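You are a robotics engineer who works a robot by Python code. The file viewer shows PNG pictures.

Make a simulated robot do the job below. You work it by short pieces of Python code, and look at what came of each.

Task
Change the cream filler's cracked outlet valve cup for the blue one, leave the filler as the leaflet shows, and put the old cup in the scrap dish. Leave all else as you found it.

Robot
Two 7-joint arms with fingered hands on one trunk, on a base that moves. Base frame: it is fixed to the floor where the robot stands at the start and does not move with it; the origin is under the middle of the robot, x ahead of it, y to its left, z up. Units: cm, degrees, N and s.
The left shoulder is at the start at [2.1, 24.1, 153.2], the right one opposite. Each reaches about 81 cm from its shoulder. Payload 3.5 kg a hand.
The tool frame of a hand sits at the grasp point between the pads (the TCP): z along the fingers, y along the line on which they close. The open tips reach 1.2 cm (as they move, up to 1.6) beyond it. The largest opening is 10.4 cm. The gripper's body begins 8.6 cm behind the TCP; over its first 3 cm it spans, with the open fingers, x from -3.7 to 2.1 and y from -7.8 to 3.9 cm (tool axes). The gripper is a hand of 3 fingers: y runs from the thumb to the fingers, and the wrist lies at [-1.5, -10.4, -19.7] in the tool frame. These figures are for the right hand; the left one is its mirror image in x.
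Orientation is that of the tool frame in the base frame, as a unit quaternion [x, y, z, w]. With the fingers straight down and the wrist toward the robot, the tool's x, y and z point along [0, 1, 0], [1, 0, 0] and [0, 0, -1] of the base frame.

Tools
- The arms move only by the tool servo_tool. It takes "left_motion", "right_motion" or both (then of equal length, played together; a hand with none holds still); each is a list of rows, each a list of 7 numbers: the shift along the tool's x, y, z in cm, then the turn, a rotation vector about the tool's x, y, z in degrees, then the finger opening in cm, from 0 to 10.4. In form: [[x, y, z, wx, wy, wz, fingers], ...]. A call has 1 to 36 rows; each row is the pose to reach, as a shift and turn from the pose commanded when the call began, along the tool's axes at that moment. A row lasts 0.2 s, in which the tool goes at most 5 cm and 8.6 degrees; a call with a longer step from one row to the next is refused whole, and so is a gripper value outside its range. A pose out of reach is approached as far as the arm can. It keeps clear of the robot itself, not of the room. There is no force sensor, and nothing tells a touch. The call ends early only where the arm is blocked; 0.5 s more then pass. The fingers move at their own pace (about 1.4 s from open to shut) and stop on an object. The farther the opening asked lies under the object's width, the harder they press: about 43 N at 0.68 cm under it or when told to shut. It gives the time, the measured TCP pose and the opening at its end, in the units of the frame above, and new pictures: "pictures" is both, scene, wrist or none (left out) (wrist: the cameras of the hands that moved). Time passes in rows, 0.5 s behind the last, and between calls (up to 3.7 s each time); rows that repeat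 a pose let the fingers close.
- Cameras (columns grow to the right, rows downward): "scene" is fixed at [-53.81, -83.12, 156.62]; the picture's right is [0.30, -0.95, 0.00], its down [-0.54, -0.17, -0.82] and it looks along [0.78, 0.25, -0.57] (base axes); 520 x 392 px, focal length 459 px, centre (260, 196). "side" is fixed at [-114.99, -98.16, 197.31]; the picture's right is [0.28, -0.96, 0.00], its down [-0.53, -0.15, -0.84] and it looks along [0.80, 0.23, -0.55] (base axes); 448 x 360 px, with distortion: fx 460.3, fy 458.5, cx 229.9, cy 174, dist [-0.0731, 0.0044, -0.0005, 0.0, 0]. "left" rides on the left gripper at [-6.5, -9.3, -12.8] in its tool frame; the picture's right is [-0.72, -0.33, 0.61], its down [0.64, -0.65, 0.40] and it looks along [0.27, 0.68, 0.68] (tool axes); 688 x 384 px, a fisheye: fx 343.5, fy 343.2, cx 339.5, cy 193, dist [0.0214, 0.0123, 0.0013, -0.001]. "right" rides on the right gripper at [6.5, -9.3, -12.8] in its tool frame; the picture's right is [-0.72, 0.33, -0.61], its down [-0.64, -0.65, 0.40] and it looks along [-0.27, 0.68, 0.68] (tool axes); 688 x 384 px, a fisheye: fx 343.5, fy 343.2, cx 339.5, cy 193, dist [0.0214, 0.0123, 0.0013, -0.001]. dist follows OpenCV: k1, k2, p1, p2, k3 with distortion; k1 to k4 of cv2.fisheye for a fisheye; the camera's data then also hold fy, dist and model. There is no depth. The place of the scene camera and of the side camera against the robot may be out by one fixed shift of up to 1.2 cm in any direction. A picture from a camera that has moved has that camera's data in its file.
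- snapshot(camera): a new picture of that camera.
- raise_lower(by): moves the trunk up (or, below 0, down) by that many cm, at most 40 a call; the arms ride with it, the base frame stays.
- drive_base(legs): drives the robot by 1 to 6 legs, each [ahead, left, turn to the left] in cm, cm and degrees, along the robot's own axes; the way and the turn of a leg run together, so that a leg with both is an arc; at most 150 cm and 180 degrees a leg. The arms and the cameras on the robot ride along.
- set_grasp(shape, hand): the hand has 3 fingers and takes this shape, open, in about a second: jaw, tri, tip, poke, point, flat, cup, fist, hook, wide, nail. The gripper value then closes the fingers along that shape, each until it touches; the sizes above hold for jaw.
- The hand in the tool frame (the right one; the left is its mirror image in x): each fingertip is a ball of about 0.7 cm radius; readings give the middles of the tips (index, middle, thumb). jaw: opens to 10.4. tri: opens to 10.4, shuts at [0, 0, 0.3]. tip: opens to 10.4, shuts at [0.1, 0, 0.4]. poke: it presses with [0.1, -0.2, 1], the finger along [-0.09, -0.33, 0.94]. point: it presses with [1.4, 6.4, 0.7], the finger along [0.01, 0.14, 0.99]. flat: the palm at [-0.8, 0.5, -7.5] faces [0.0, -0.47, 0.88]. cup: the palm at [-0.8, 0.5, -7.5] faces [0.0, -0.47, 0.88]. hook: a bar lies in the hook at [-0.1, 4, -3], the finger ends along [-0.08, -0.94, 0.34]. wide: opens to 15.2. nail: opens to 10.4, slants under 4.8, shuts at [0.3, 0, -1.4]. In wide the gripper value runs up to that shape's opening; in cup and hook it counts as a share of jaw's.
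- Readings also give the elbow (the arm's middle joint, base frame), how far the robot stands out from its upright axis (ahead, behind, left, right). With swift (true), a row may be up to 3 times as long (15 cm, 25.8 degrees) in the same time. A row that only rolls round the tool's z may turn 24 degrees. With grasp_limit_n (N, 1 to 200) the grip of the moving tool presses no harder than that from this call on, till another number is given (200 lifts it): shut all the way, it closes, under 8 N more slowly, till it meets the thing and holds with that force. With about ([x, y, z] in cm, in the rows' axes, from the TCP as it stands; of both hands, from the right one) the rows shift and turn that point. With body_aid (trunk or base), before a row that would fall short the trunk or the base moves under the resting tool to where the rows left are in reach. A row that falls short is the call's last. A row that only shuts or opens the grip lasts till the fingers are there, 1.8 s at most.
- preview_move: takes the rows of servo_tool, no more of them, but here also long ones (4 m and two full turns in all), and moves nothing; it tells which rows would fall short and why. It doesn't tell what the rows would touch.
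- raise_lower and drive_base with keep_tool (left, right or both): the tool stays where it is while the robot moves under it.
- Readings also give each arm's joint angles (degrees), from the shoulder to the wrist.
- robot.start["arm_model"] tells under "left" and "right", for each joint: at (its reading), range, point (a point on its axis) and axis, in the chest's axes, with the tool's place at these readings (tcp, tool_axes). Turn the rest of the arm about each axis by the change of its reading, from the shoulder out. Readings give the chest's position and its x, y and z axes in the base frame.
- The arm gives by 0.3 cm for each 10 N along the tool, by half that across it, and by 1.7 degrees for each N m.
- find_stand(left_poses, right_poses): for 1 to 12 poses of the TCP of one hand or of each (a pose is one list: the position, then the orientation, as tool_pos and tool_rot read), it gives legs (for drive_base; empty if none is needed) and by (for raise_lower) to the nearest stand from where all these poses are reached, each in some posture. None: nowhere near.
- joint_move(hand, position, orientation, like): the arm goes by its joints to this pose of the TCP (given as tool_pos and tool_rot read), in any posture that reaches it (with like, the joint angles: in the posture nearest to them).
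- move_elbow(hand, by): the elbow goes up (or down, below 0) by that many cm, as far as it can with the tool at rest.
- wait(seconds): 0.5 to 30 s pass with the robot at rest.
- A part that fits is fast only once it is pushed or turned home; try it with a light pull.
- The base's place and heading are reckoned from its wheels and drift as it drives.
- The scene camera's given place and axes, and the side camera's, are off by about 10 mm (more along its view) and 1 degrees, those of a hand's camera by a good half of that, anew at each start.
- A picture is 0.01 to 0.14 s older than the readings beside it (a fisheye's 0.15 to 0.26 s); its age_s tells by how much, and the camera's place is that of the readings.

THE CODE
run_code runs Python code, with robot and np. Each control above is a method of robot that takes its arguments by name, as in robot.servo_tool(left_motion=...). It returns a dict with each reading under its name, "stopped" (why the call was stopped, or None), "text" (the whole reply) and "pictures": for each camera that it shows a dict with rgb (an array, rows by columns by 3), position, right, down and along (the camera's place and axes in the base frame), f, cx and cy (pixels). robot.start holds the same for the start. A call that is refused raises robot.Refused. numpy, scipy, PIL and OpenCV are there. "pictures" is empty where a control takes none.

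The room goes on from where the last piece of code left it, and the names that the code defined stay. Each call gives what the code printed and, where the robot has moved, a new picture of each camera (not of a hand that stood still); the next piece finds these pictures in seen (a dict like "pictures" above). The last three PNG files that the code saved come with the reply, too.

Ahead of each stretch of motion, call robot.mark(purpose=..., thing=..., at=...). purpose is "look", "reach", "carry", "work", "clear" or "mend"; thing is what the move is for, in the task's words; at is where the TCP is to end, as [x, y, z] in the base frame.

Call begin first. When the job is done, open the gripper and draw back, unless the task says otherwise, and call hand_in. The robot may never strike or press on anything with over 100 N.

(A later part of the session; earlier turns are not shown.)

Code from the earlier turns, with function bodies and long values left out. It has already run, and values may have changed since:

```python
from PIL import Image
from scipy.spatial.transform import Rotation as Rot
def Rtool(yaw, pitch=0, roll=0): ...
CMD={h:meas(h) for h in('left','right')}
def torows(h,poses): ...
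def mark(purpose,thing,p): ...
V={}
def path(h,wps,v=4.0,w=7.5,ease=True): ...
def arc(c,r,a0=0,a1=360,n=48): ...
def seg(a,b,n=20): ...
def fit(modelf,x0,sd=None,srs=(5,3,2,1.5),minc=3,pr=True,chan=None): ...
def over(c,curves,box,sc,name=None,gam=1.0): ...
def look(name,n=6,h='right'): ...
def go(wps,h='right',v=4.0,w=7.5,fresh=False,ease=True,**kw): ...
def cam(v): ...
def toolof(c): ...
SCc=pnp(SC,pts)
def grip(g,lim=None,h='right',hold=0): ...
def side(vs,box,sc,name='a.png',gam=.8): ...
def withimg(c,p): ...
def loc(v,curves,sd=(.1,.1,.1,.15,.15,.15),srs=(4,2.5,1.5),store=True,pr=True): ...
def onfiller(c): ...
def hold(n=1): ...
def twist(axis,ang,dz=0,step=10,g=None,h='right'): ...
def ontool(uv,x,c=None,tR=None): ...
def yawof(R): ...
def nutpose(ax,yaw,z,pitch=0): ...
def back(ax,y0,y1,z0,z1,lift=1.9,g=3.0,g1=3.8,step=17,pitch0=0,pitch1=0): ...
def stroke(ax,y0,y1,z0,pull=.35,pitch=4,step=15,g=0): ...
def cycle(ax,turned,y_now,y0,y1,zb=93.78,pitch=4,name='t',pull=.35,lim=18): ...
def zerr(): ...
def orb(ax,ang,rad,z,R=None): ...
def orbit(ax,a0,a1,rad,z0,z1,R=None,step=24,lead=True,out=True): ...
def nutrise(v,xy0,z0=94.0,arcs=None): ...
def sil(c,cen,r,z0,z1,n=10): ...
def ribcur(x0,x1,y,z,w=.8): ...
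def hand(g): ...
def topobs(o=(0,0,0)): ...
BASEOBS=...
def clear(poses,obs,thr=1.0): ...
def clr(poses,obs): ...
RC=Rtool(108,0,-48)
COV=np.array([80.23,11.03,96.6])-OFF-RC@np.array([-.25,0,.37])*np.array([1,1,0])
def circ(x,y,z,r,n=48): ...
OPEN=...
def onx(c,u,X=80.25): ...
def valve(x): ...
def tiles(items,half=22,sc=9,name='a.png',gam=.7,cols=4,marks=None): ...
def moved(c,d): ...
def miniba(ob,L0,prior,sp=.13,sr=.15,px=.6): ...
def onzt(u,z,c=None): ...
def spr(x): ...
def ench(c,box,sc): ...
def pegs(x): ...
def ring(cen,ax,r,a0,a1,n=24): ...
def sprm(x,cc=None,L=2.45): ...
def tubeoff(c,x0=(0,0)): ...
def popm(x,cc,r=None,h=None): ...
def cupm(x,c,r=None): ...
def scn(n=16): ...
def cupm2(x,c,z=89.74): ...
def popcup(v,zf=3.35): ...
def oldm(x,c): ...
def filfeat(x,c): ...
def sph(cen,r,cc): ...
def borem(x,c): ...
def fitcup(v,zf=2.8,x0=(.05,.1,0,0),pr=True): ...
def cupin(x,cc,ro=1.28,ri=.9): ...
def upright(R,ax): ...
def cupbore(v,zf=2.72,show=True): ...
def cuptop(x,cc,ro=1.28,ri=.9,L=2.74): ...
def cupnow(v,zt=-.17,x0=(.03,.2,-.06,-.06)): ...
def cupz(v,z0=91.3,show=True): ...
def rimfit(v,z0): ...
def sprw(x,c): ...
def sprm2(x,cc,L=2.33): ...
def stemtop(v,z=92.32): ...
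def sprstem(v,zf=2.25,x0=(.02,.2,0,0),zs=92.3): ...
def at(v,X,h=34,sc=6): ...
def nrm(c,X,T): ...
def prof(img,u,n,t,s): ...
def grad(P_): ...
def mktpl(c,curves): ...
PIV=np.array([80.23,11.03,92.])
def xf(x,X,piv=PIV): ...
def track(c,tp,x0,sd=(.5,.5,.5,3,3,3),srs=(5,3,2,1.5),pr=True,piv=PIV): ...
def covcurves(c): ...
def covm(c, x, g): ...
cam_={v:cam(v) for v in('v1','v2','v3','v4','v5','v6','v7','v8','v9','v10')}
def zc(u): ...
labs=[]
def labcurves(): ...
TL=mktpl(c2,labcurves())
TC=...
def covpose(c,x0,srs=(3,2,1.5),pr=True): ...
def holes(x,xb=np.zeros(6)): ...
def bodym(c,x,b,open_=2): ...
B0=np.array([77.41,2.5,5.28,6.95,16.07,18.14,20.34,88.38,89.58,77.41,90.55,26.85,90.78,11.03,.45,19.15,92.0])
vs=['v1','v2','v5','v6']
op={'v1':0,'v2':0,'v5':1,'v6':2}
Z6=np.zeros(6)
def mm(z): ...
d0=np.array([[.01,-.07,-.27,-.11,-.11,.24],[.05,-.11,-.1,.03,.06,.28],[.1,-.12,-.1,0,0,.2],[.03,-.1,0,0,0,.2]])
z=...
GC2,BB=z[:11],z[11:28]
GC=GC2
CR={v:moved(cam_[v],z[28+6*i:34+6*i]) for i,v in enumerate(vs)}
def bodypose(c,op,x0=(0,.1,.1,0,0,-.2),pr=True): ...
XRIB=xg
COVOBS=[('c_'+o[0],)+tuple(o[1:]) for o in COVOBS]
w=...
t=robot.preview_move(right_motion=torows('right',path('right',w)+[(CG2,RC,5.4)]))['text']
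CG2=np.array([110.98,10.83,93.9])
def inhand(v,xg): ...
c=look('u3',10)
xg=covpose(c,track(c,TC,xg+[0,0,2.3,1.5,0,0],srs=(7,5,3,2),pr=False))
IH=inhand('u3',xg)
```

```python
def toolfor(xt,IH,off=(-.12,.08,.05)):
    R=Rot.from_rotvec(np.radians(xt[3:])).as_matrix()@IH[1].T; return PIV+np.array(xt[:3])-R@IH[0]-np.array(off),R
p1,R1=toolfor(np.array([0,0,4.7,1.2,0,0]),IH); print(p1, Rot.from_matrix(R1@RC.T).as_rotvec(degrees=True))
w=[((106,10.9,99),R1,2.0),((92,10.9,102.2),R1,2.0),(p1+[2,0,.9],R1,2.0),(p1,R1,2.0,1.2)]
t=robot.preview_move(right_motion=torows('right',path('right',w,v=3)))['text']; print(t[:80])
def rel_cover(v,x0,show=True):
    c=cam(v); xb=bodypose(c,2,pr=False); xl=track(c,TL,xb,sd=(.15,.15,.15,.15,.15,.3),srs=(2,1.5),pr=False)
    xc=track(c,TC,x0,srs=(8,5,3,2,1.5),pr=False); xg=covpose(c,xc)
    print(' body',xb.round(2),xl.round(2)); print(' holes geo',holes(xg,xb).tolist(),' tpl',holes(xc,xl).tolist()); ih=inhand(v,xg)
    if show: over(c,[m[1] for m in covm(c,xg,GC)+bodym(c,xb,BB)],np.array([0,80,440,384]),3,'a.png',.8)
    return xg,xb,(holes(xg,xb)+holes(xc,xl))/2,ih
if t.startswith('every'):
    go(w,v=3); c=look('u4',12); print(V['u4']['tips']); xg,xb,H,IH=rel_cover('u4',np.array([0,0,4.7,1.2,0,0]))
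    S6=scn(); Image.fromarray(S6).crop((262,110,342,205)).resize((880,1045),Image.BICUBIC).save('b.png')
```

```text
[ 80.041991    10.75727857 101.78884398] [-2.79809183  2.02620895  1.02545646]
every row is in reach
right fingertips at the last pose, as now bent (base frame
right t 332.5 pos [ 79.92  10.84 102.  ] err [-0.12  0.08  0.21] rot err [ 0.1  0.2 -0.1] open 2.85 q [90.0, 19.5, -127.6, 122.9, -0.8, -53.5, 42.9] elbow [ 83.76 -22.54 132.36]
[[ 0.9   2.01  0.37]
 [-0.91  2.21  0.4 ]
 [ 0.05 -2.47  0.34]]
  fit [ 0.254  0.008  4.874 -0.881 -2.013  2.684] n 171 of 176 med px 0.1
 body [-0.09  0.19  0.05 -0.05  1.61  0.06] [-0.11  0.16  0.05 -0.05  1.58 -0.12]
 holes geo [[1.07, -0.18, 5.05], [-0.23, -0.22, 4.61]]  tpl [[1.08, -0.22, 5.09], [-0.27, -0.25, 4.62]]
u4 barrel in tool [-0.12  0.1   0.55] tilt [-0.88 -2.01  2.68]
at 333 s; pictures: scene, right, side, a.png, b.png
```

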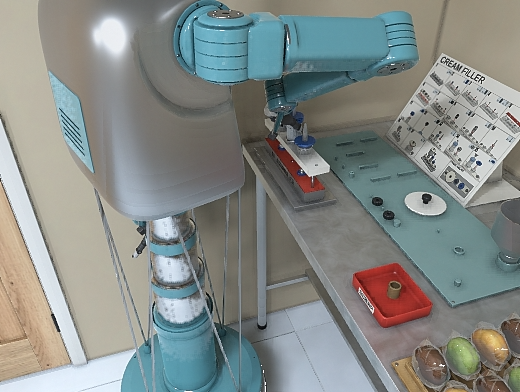

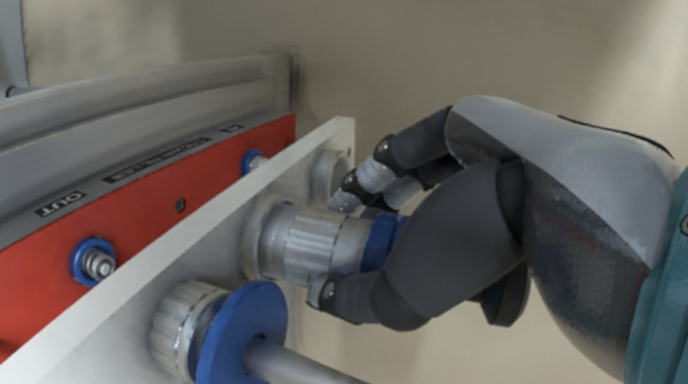

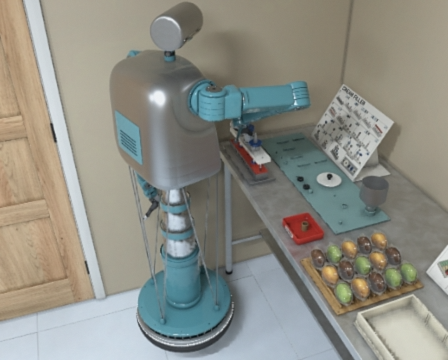

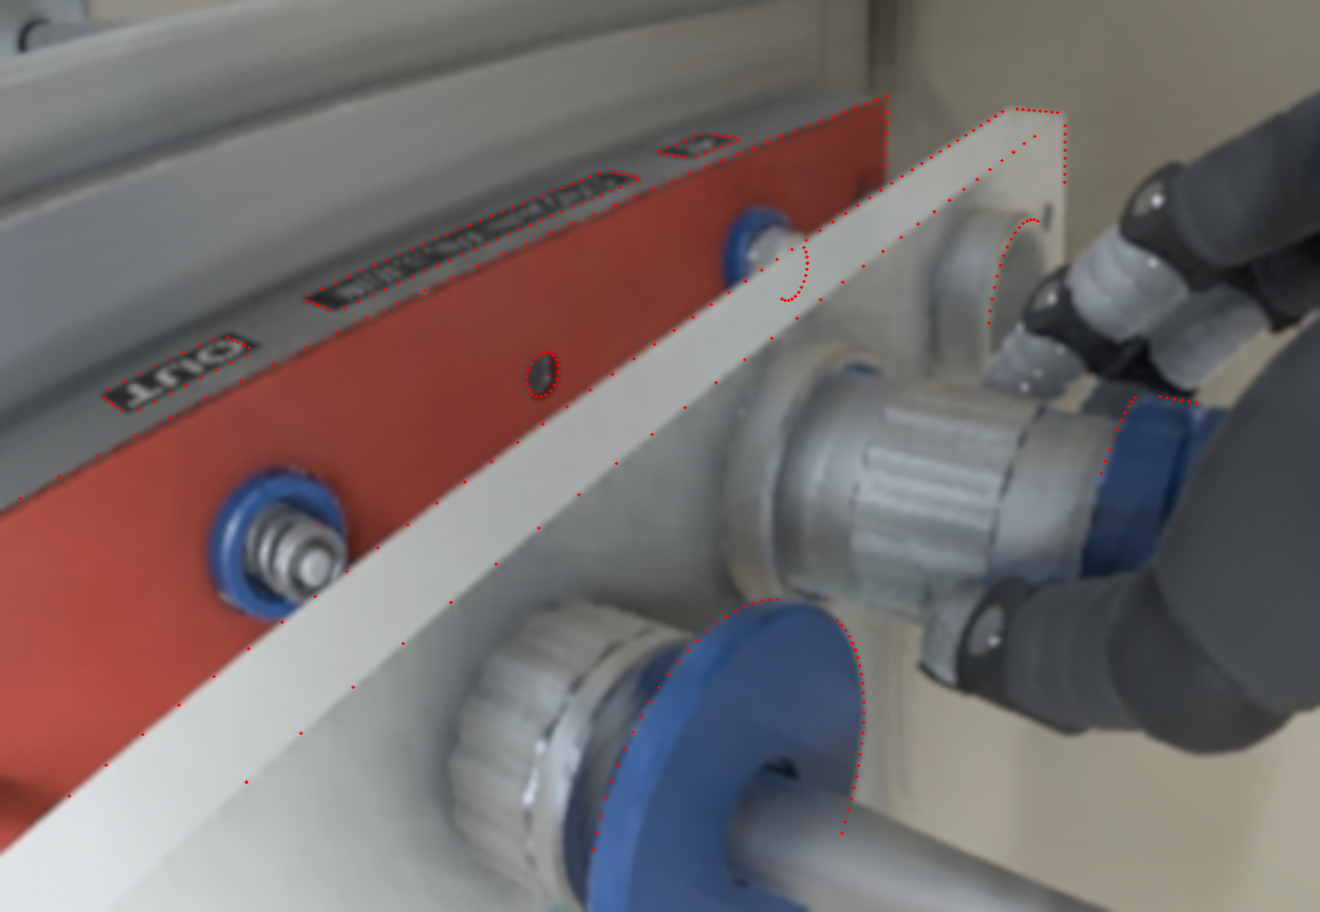

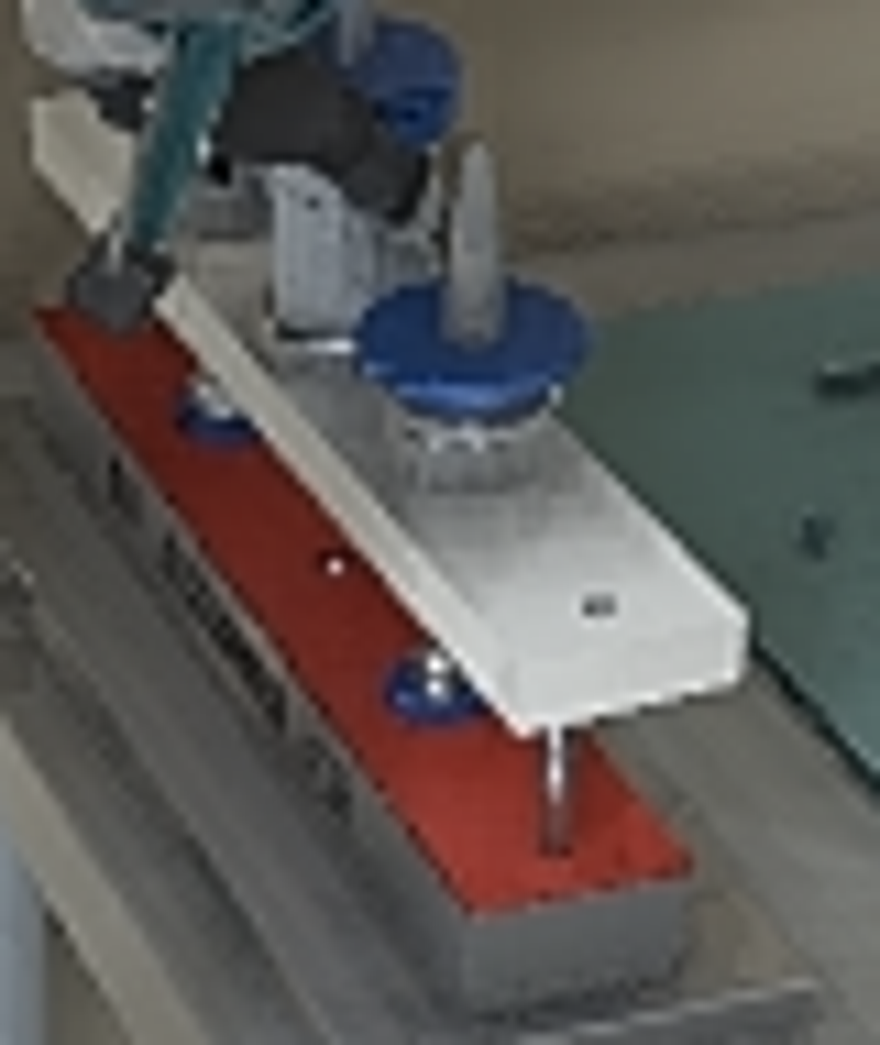

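```python
HP=np.array([[80.27,-3.27,90.85],[80.28,25.28,90.85]])
def corr_move(H,Ht,dry=0.):
    # rigid move of the hand that takes the hole offsets H to Ht (dry: extra turn about the long axis)
    a=HP+H; b=HP+np.array(Ht,float); da=a[1]-a[0]; db=b[1]-b[0]; k=np.cross(da,db)/np.linalg.norm(da)/np.linalg.norm(db)
    Rr=Rot.from_rotvec(k+np.radians([0,dry,0])).as_matrix(); p,R=CMD['right']; pa=p+np.array([-.12,.08,.1])
    return p+(b.mean(0)+Rr@(pa-a.mean(0))-pa),Rr@R
p1,R1=corr_move(H,[[0,0,4.1],[0,0,4.55]],1.5); print(p1-CMD['right'][0])
go([(p1,R1,2.0)],v=.35,w=1.); c=look('u5',12); print(V['u5']['tips']); xg,xb,H,IH=rel_cover('u5',np.array([0,0,4.3,.9,-.5,0]))
S6=scn(); Image.fromarray(S6).crop((292,150,336,198)).resize((880,960),Image.BICUBIC).save('b.png')
```

```text
[-0.2470466   0.05257709 -0.50016265]
right t 334.1 pos [ 79.68  10.89 101.41] err [-0.11  0.08  0.12] rot err [ 0.   0.5 -0.3] open 2.85 q [87.4, 20.0, -126.3, 122.4, -2.1, -55.2, 44.9] elbow [ 83.63 -22.99 130.85]
[[ 0.9   2.01  0.37]
 [-0.91  2.21  0.4 ]
 [ 0.05 -2.47  0.34]]
  fit [ 0.041  0.218  4.323  2.3   -1.059 -1.037] n 170 of 176 med px 0.19
 body [-0.02  0.11  0.06 -0.02  0.74 -0.03] [-0.04  0.05  0.1  -0.03  0.84 -0.26]
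 holes geo [[-0.15, 0.17, 3.68], [0.34, 0.14, 4.84]]  tpl [[-0.11, 0.19, 3.67], [0.31, 0.16, 4.79]]
u5 barrel in tool [-0.07  0.07  0.52] tilt [ 2.3  -1.06 -1.04]
at 334 s; pictures: scene, right, side, a.png, b.png
```

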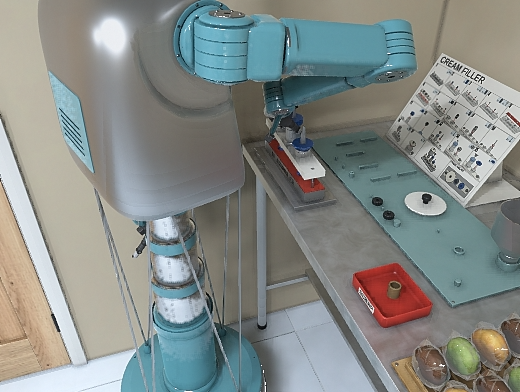

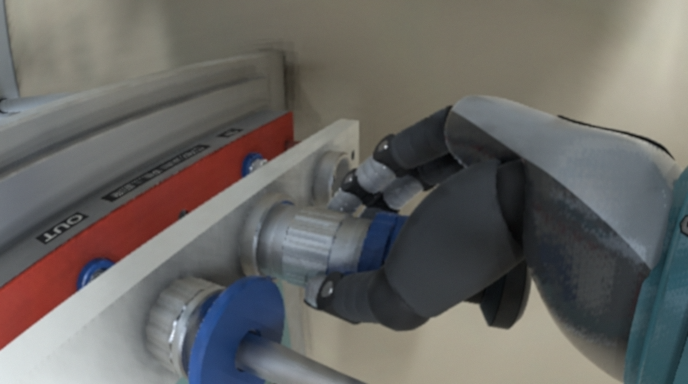

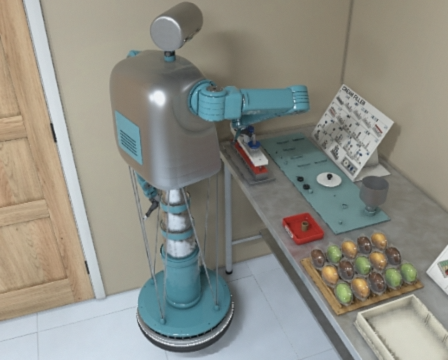

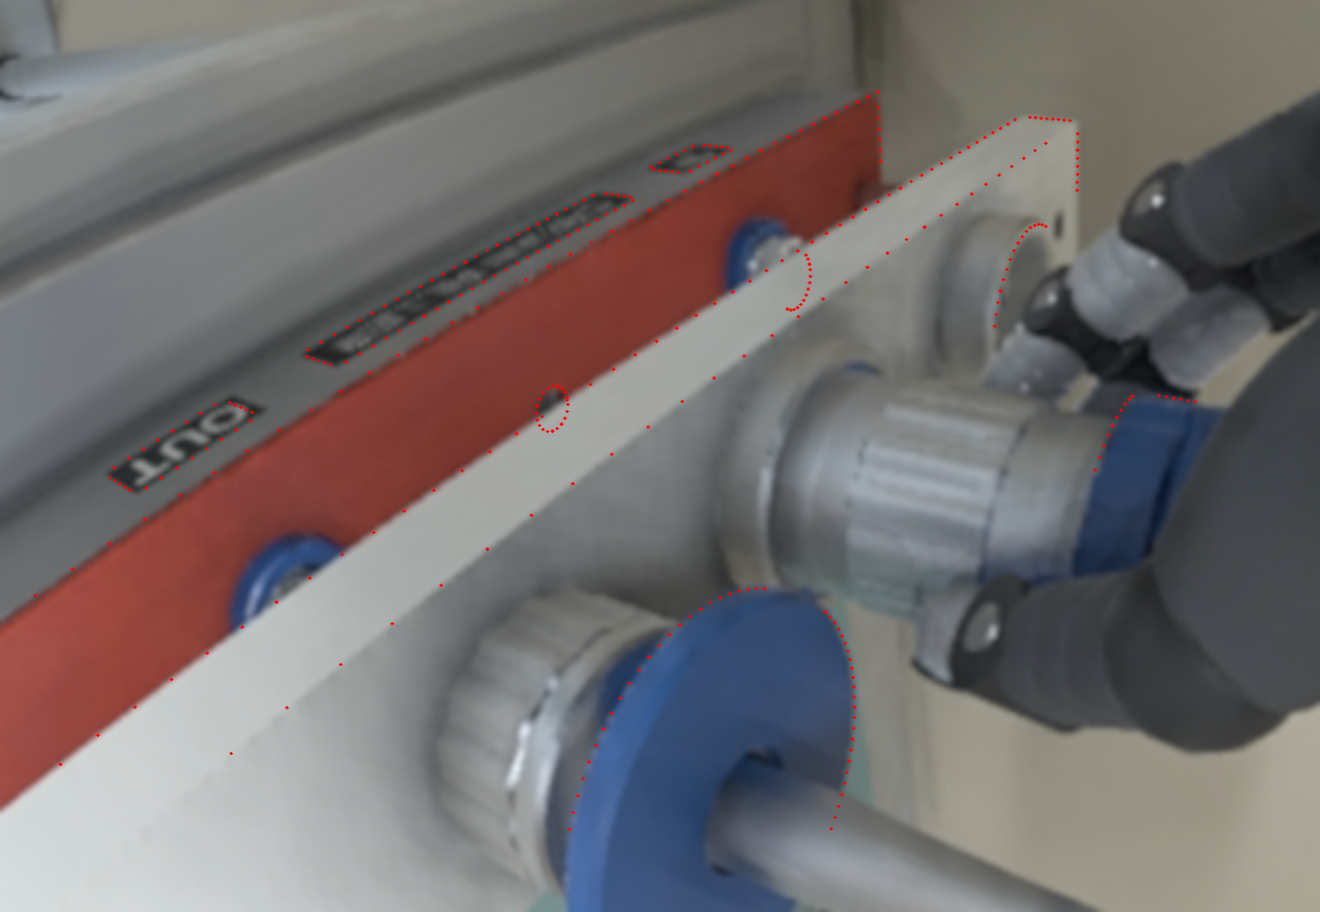

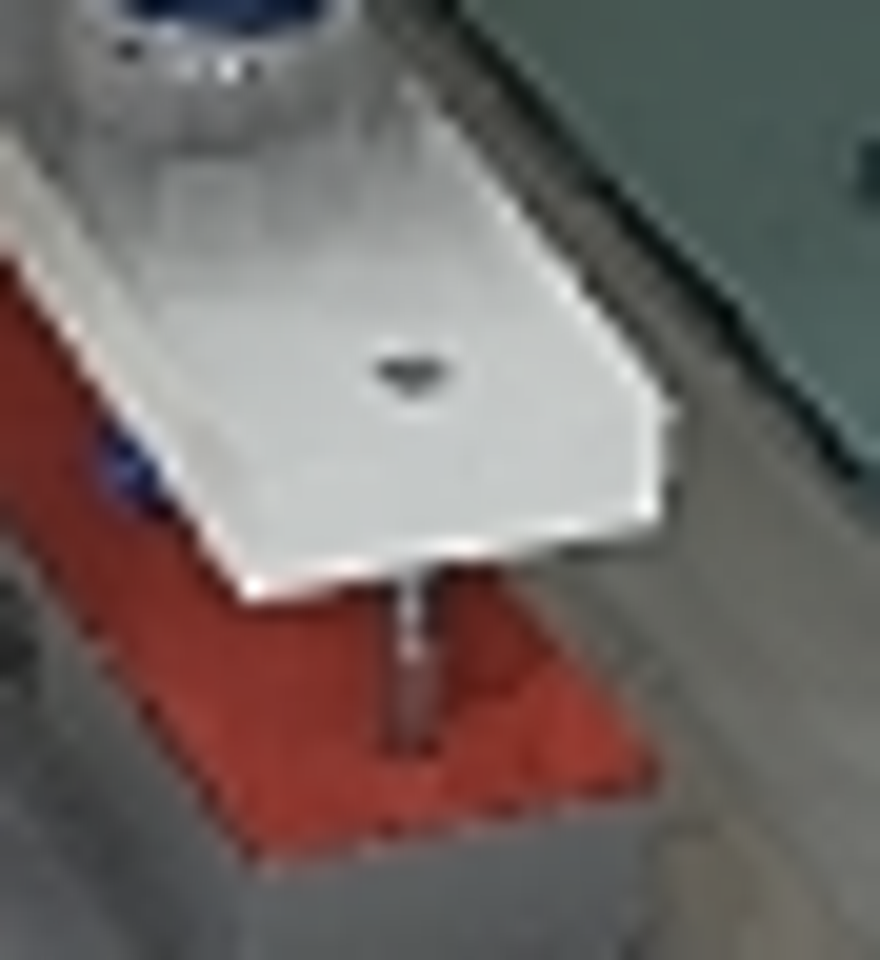

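```python
def scenecheck(S,xg,xb,name='b.png'):
    sc=withimg(SCc,{'rgb':S}); Rr=Rot.from_rotvec(np.radians(xg[3:6])).as_matrix(); o=xb[:3]
    gm=lambda d:[(sc,X+[d[0],0,d[1]],T) for X,T in(seg((77.41,-4.6,90.72),(77.41,1,90.72),16),seg((77.8,-4.8,90.72),(82.6,-4.8,90.72),16),seg((83.06,-4.6,90.8),(83.06,-2,90.8),8))]
    d=fit(gm,[0,0],[.5,.5],srs=(3,2,1.5),minc=2,pr=False)
    cv=[seg((77.41,-4.6,90.75),(77.41,8,90.75),30),seg((77.8,-4.8,90.75),(82.6,-4.8,90.75),16),seg((83.06,-4.6,92.55),(83.06,2,92.55),20),seg((83.06,-4.8,90.9),(83.06,-4.8,92.4),5)]
    cm=lambda e:[(sc,xf(xg,X)-o+[d[0]+e[0],0,d[1]+e[1]],T@Rr.T) for X,T in cv]
    e=fit(cm,[0,0],[.5,.5],srs=(3,2,1.5),minc=2,pr=False); print(' scene: gasket',d.round(2),'cover extra (X,z)',e.round(2))
    over(sc,[m[1] for m in gm(d)+cm(e)],np.array([285,145,336,200]),18,name,.9)
scenecheck(S6,xg,xb)
```

```text
scene: gasket [ 0.14 -0.06] cover extra (X,z) [-0.18  0.28]
at 334 s; pictures: b.png
```

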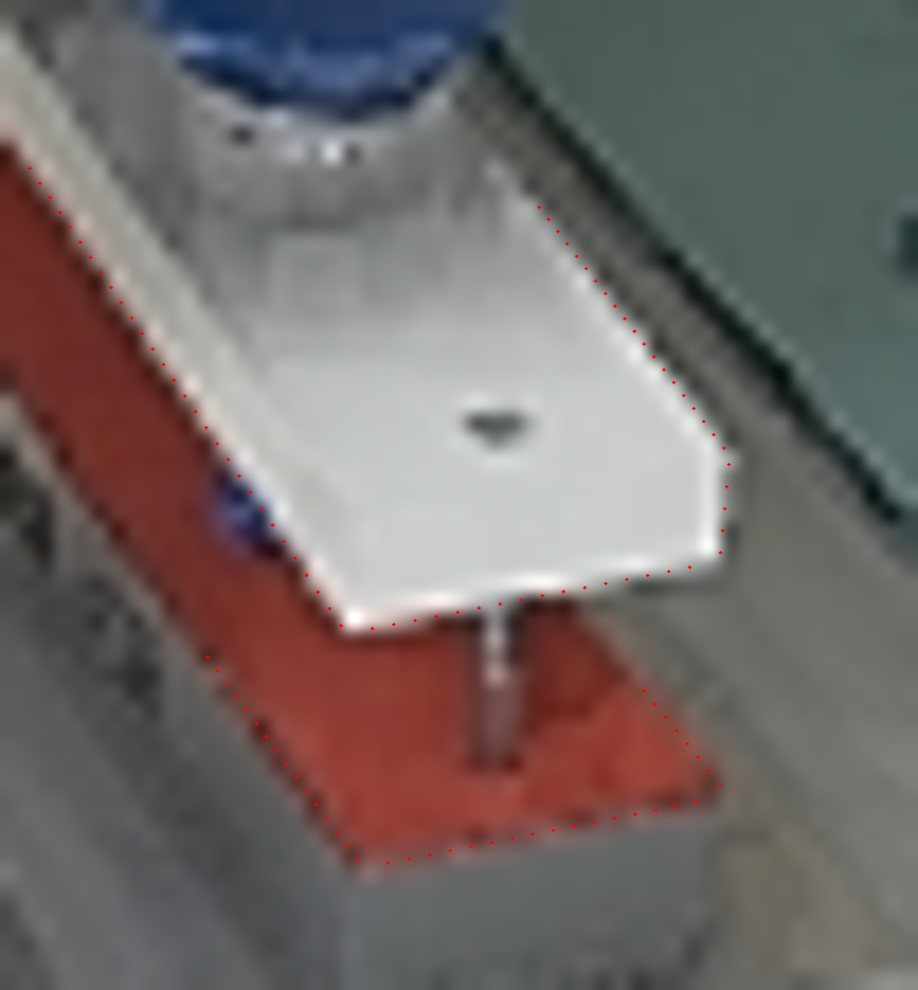

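```python
p,R=CMD['right']; Rr=Rot.from_rotvec(np.radians([0,0,.4])).as_matrix()
go([(p+[.06,-.18,-.1],Rr@R,2.0)],v=.15); c=look('u6',12); xg,xb,H,IH=rel_cover('u6',xg+[.06,-.18,-.1,0,0,.4]); S6=scn(); scenecheck(S6,xg,xb)
```

```text
right t 335.0 pos [ 79.86  10.84 101.3 ] err [0.   0.21 0.11] rot err [-0.  -0.1 -0.1] open 2.85 q [87.3, 20.2, -126.6, 122.4, -2.7, -54.8, 44.6] elbow [ 83.52 -23.03 131.03]
  fit [ 0.106  0.189  4.165  1.97  -1.059 -0.296] n 171 of 176 med px 0.19
 body [ 0.06  0.14 -0.03 -0.07  0.74 -0.02] [ 0.03  0.09  0.   -0.08  0.8  -0.23]
 holes geo [[0.02, 0.1, 3.69], [0.15, 0.08, 4.71]]  tpl [[0.04, 0.09, 3.7], [0.12, 0.08, 4.65]]
u6 barrel in tool [-0.07  0.07  0.53] tilt [ 1.97 -1.06 -0.3 ]
 scene: gasket [ 0.14 -0.06] cover extra (X,z) [-0.08  0.16]
at 335 s; pictures: scene, side, a.png, b.png
```

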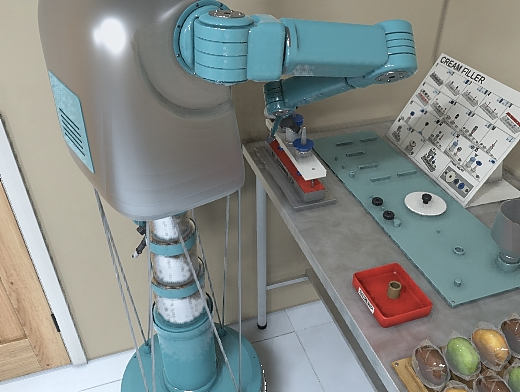

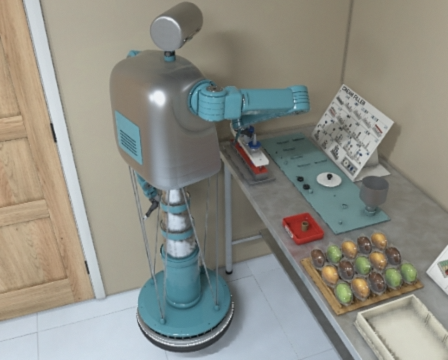

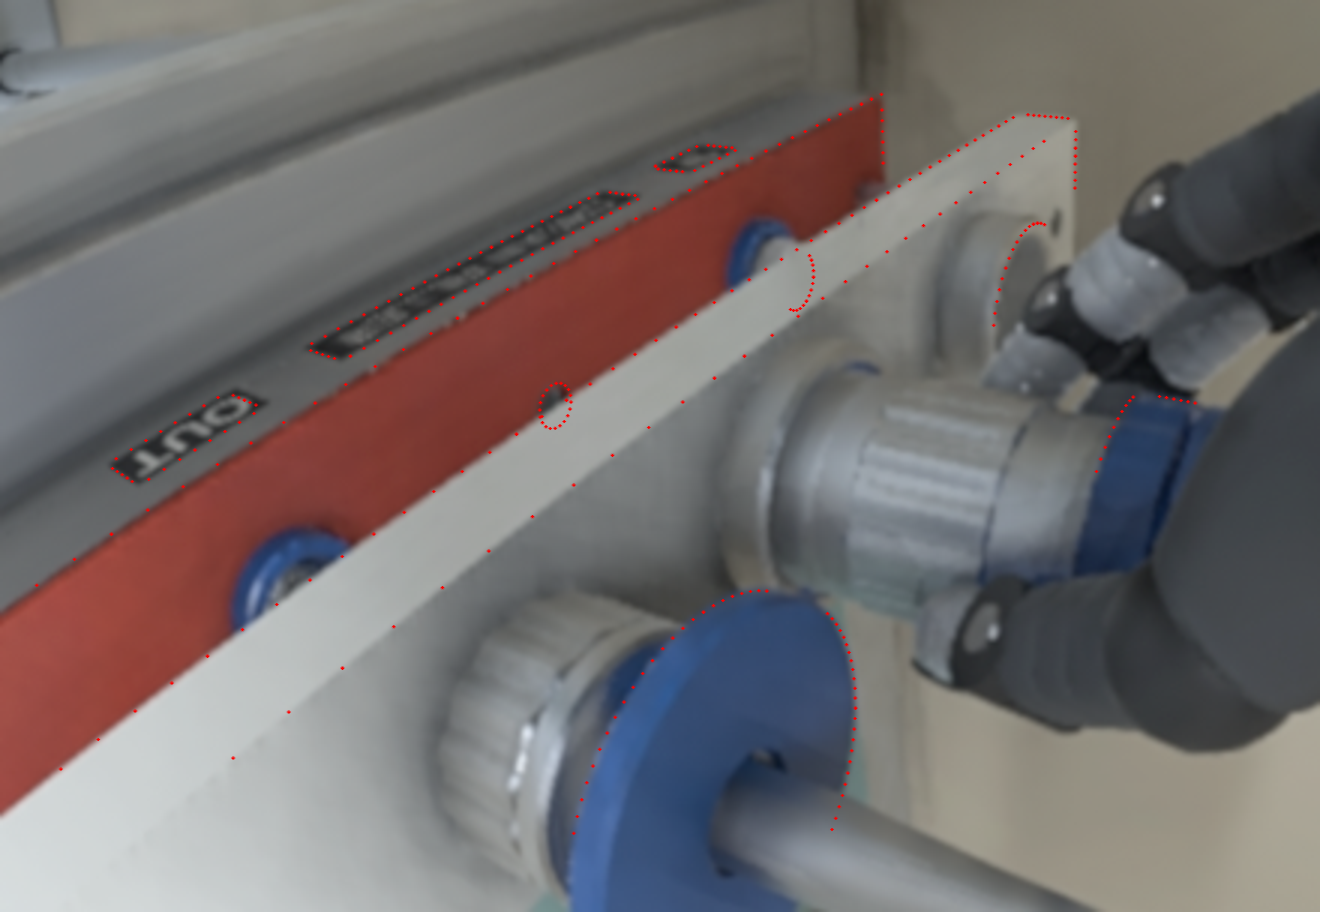

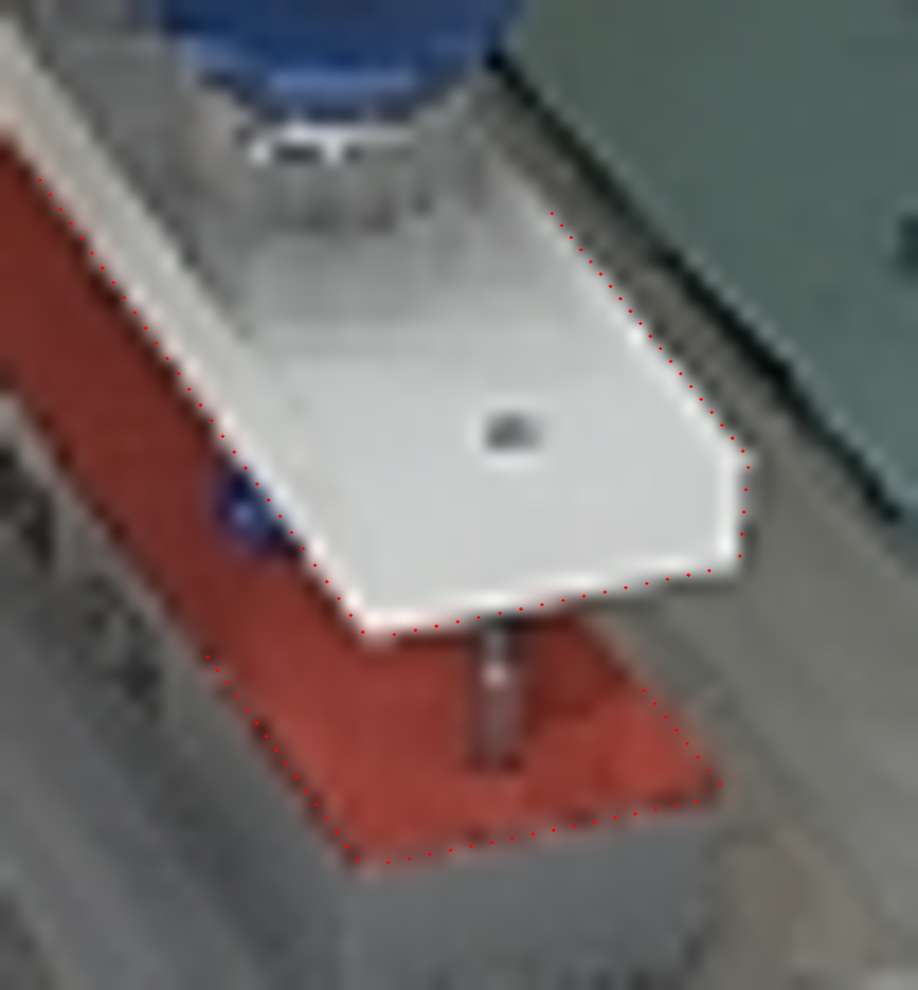

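```python
p,R=CMD['right']
go([(p+[0,-.09,-.15],R,2.0),(p+[0,-.09,-.72],R,2.0)],v=.2); c=look('u7',12); xg,xb,H,IH=rel_cover('u7',xg+[0,-.09,-.7,0,0,0]); S6=scn(); scenecheck(S6,xg,xb)
```

```text
right t 336.5 pos [ 79.88  10.62 100.49] err [0.03 0.08 0.02] rot err [-0.  -0.1 -0.1] open 2.85 q [86.0, 20.4, -126.9, 121.4, -4.1, -54.4, 44.7] elbow [ 83.54 -22.96 130.13]
  fit [ 0.168  0.004  3.473  2.026 -1.062 -0.406] n 171 of 176 med px 0.19
 body [-0.05  0.14  0.12 -0.03  0.42  0.04] [-0.06  0.09  0.15 -0.03  0.81 -0.15]
 holes geo [[0.14, -0.09, 2.84], [0.36, -0.11, 3.86]]  tpl [[0.15, -0.1, 2.86], [0.33, -0.12, 3.81]]
u7 barrel in tool [-0.08  0.08  0.55] tilt [ 2.03 -1.06 -0.41]
 scene: gasket [ 0.01 -0.04] cover extra (X,z) [-0.09  0.22]
at 337 s; pictures: scene, right, side, a.png, b.png
```

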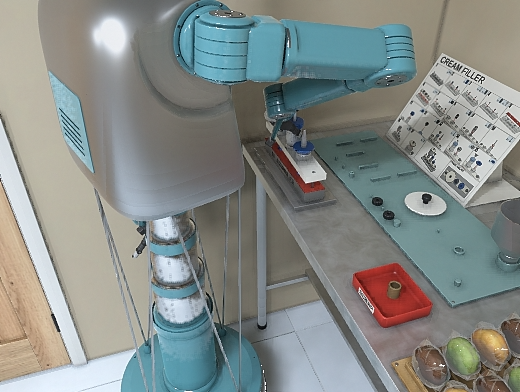

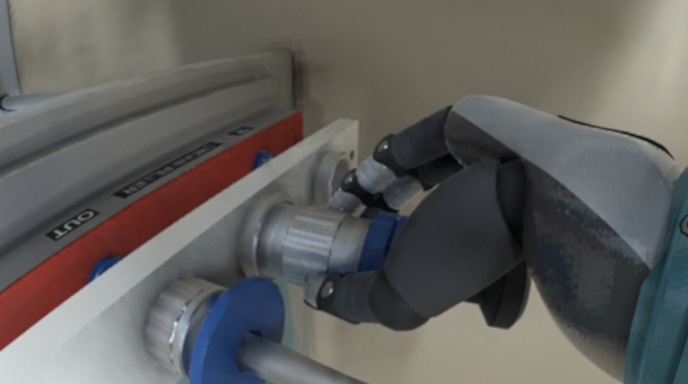

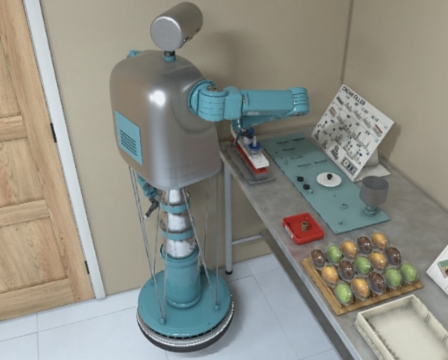

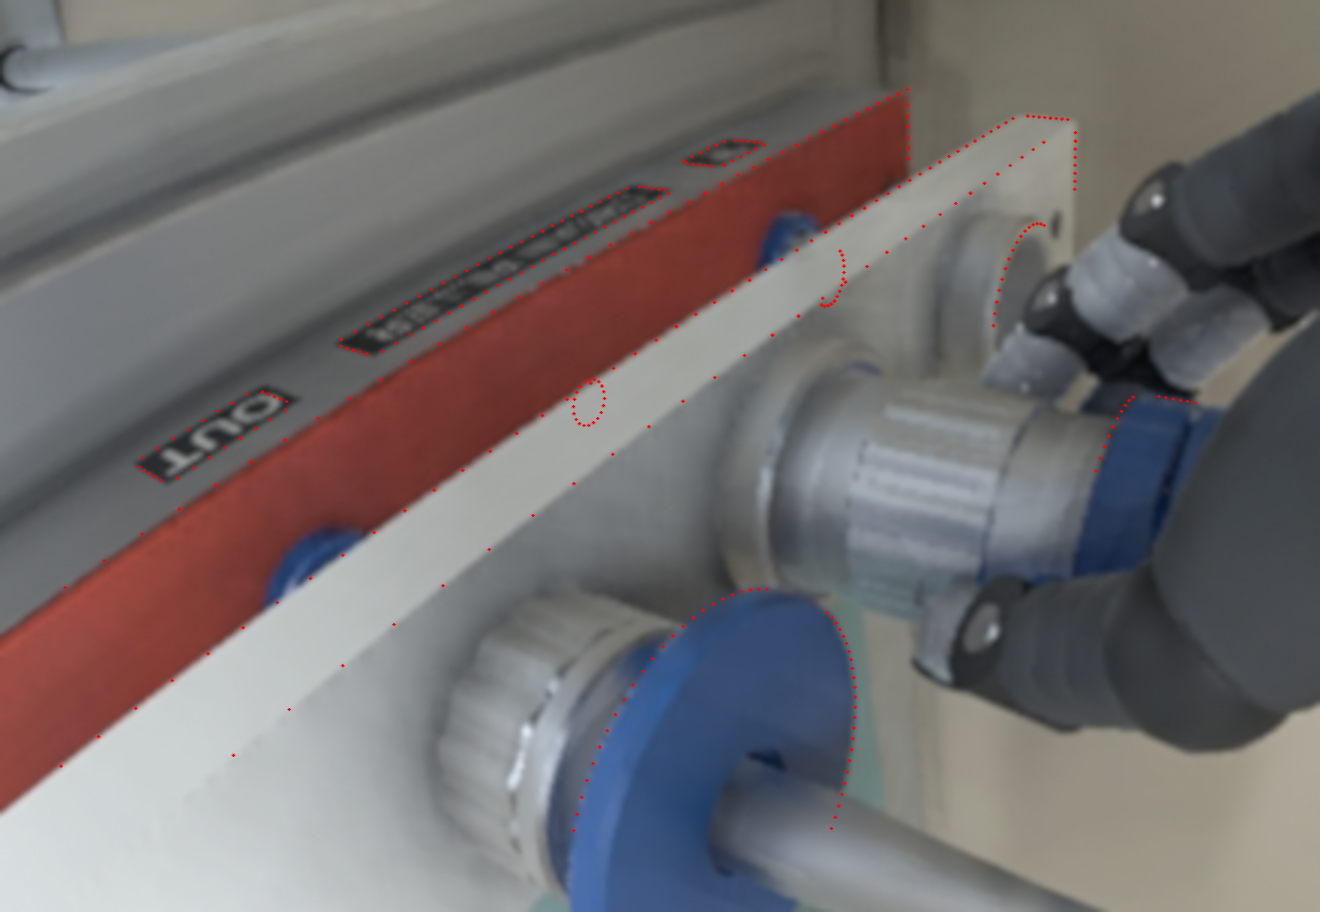

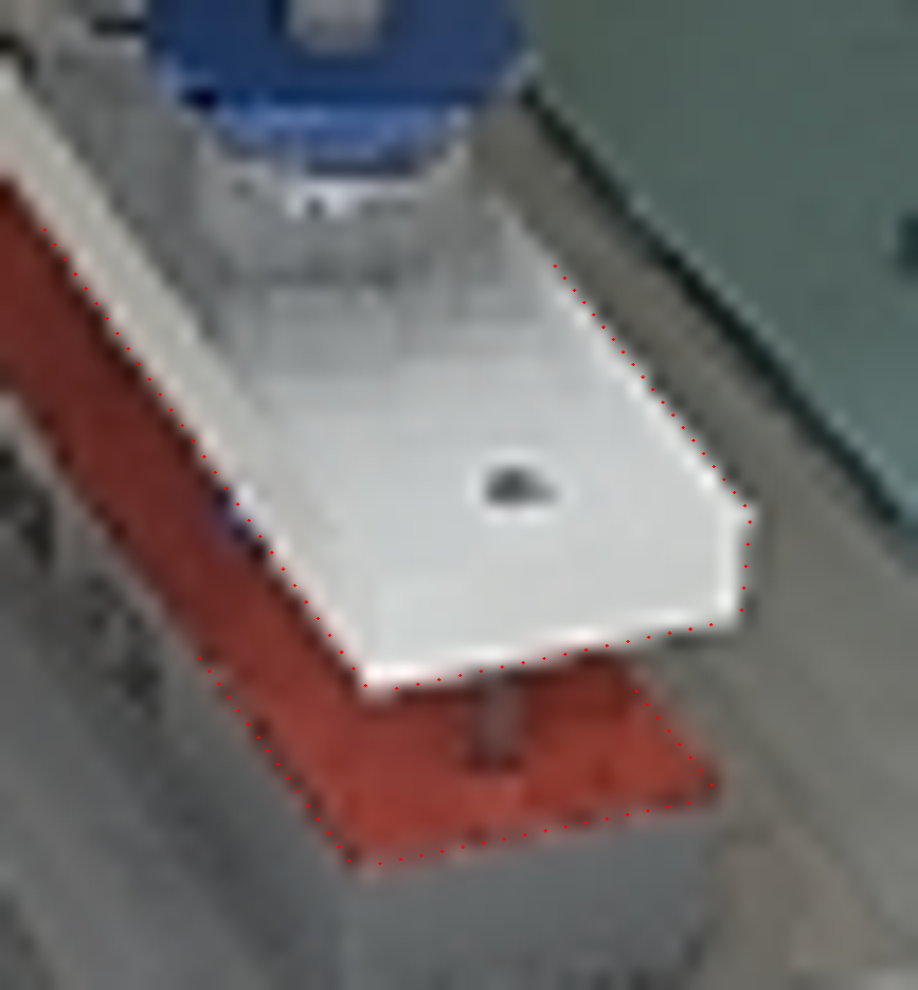

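```python
p1,R1=corr_move(H,[[.08,-.02,2.6],[.05,-.04,3.6]]); print(p1-CMD['right'][0])
go([(p1,R1,2.0)],v=.15); c=look('u8',12); xg,xb,H,IH=rel_cover('u8',xg+[-.15,.05,-.25,0,0,.4])
```

```text
[-0.17950252  0.06533278 -0.24287085]
right t 337.6 pos [ 79.71  10.91 100.11] err [ 0.03  0.3  -0.12] rot err [-0.2  0.1 -0. ] open 2.75 q [86.0, 20.1, -127.1, 121.1, -4.4, -53.9, 45.0] elbow [ 83.84 -22.88 129.85]
  fit [-0.049  0.195  3.078  1.76  -0.896 -0.035] n 169 of 176 med px 0.18
 body [-0.12  0.19  0.04 -0.2   0.18  0.04] [-0.1   0.15  0.03 -0.23  0.94 -0.15]
 holes geo [[0.08, 0.05, 2.55], [0.11, 0.04, 3.53]]  tpl [[0.08, 0.07, 2.58], [0.06, 0.06, 3.54]]
u8 barrel in tool [-0.07  0.05  0.52] tilt [ 1.76 -0.9  -0.04]
at 338 s; pictures: scene, side, a.png
```

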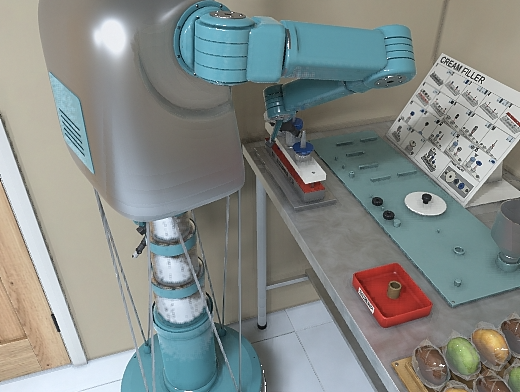

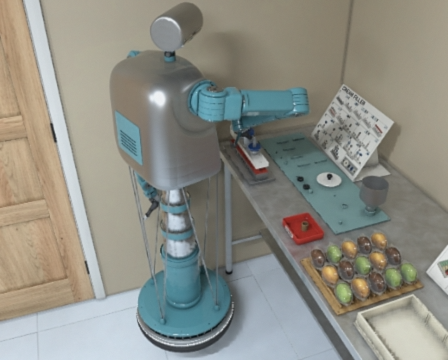

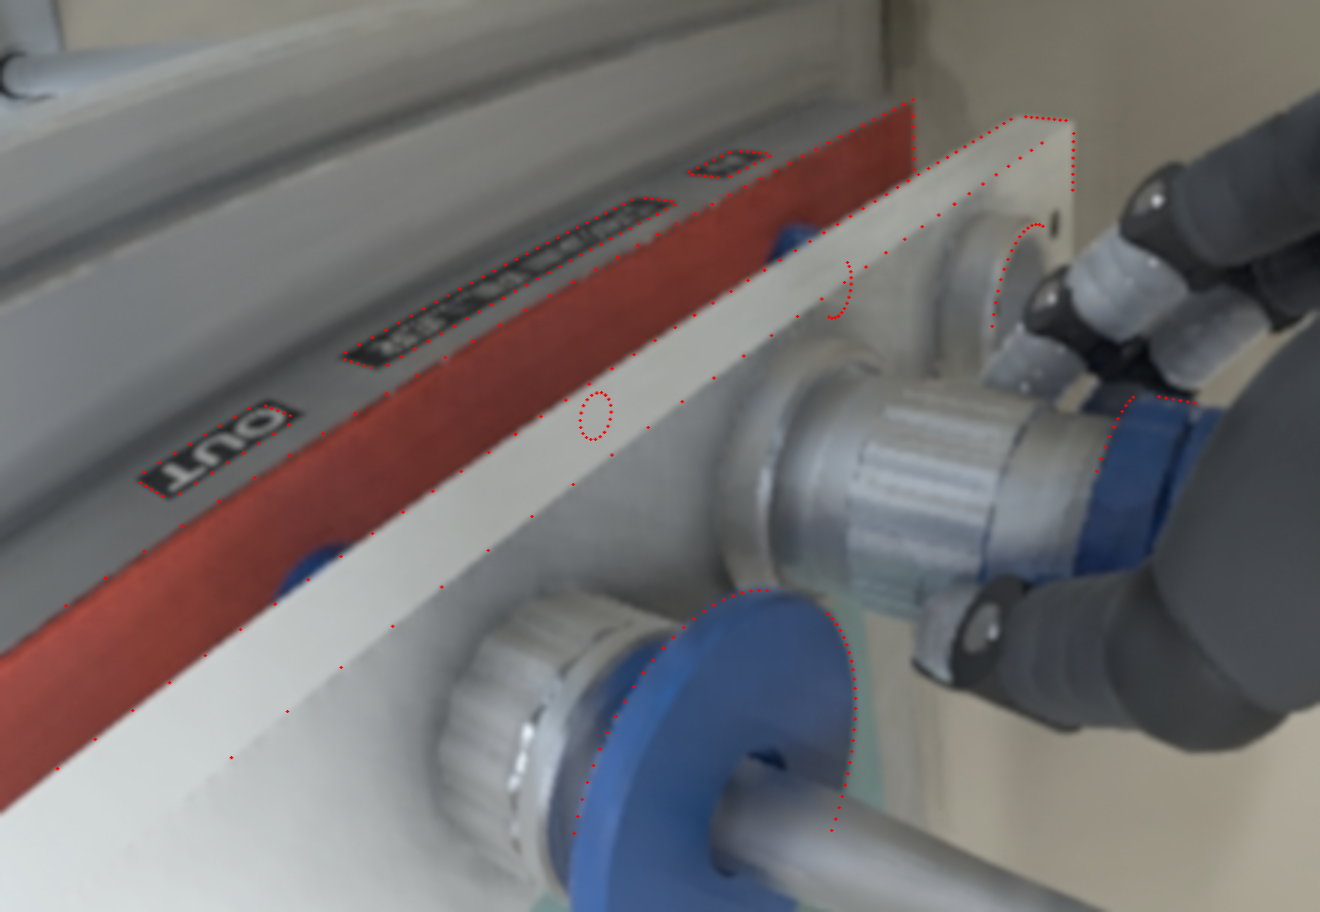

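```python
p1,R1=corr_move(H,[[.05,0,2.05],[.04,0,2.75]]); print(p1-CMD['right'][0])
go([(p1,R1,2.0)],v=.2); c=look('u9',12); xg,xb,H,IH=rel_cover('u9',xg+[0,-.05,-.65,-.5,0,0])
```

```text
[-0.03740179  0.00538727 -0.64674998]
right t 338.9 pos [79.76 10.71 99.69] err [0.12 0.1  0.11] rot err [ 0.1  0.  -0.2] open 2.76 q [85.3, 19.8, -127.3, 120.4, -4.6, -54.1, 44.8] elbow [ 83.43 -22.93 129.64]
  fit [ 0.021 -0.052  2.536  0.833 -0.312  0.226] n 169 of 176 med px 0.11
 body [-0.06  0.09  0.12 -0.03  0.06  0.02] [-0.06  0.03  0.14 -0.03  0.76 -0.21]
 holes geo [[0.14, -0.13, 2.21], [0.04, -0.13, 2.63]]  tpl [[0.17, -0.11, 2.23], [-0.0, -0.11, 2.59]]
u9 barrel in tool [-0.05  0.05  0.57] tilt [ 0.83 -0.31  0.23]
at 339 s; pictures: scene, right, side, a.png
```

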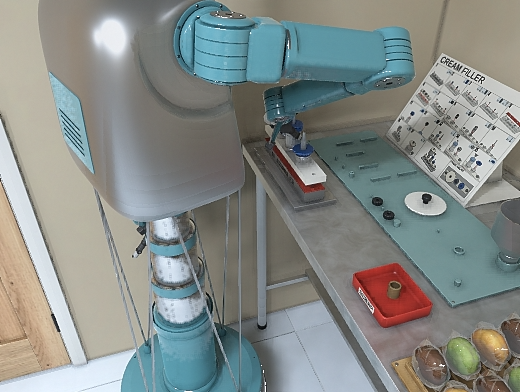

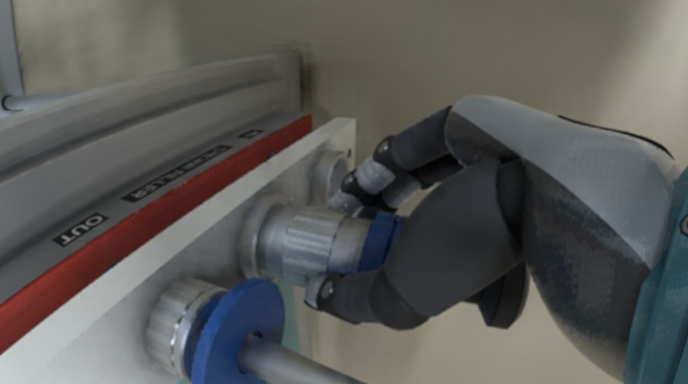

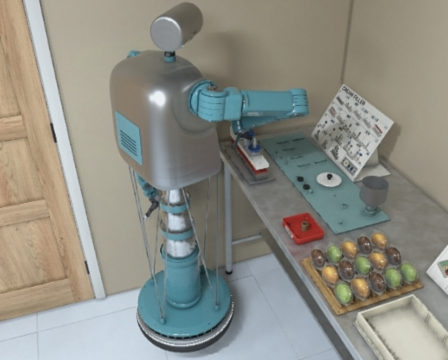

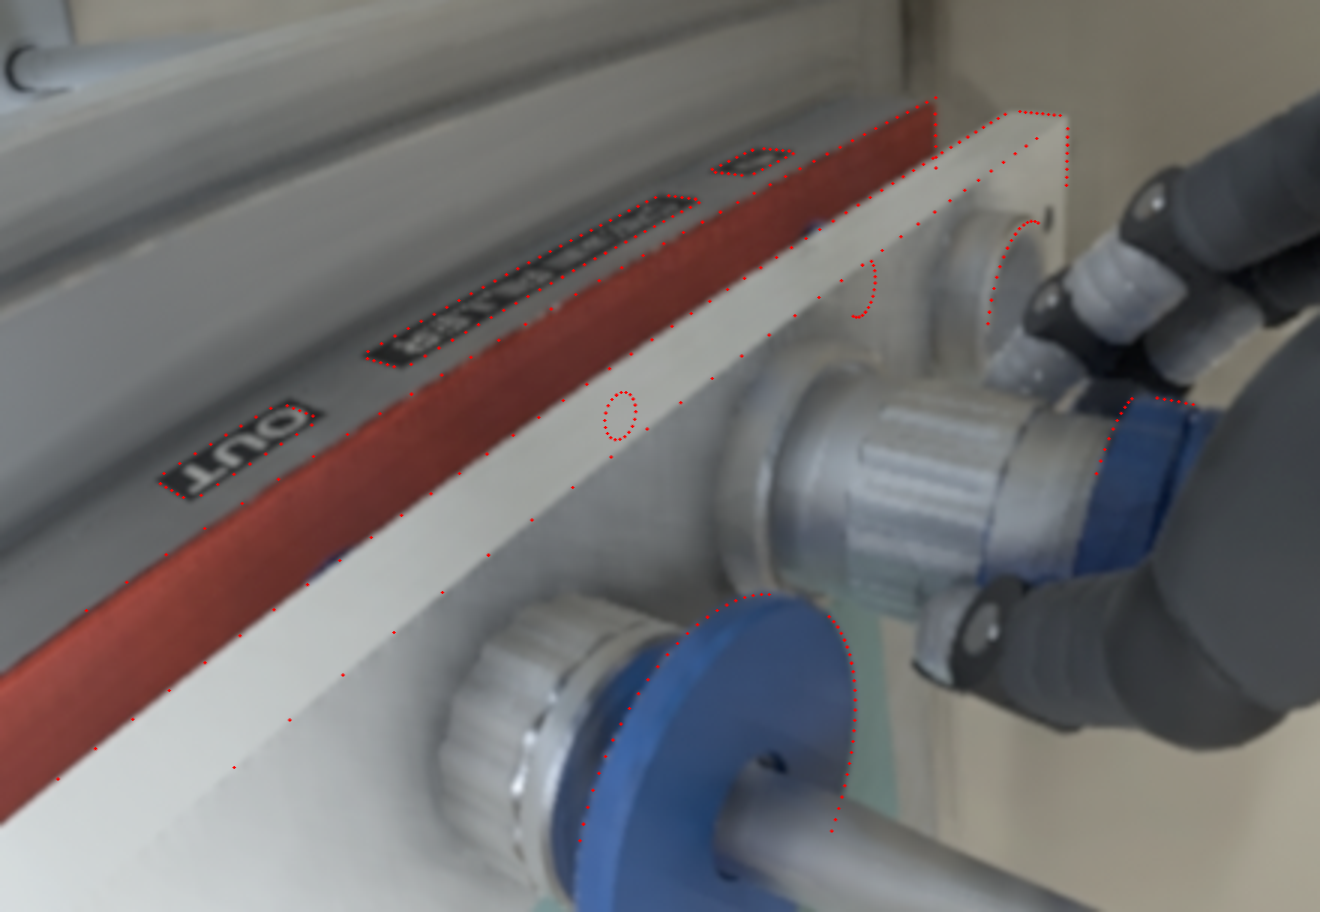

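```python
p1,R1=corr_move(H,[[.06,-.04,.5],[.02,-.04,.7]]); print(p1-CMD['right'][0])
go([(p1,R1,2.0)],v=.4); c=look('u10',12)
def rel_cover0(v,x0):
    c=cam(v); xl=track(c,TL,[-.05,.05,.12,0,0,-.2],sd=(.15,.15,.15,.15,.15,.3),srs=(4,3,2,1.5),pr=False)
    xc=track(c,TC,x0,srs=(7,5,3,2,1.5),pr=False); H=holes(xc,xl); print(' holes',H.tolist(),'tilt',(xc-xl)[3:].round(2)); return xc,H
xg,H=rel_cover0('u10',xg+[0,.05,-1.8,-.4,0,0]); side(['v4','u10'],np.array([0,80,400,384]),2,'a.png')
```

```text
[-0.04796653  0.12549446 -1.81384385]
right t 340.9 pos [79.4  10.95 97.71] err [-0.19  0.21 -0.06] rot err [ 0.   0.3 -0.1] open 2.76 q [82.5, 18.8, -127.9, 117.5, -6.6, -53.5, 45.4] elbow [ 83.08 -22.68 128.35]
 holes [[0.17, -0.04, 0.4], [-0.12, -0.04, 0.78]] tilt [ 0.77 -1.76  0.57]
at 341 s; pictures: scene, right, side, a.png
```

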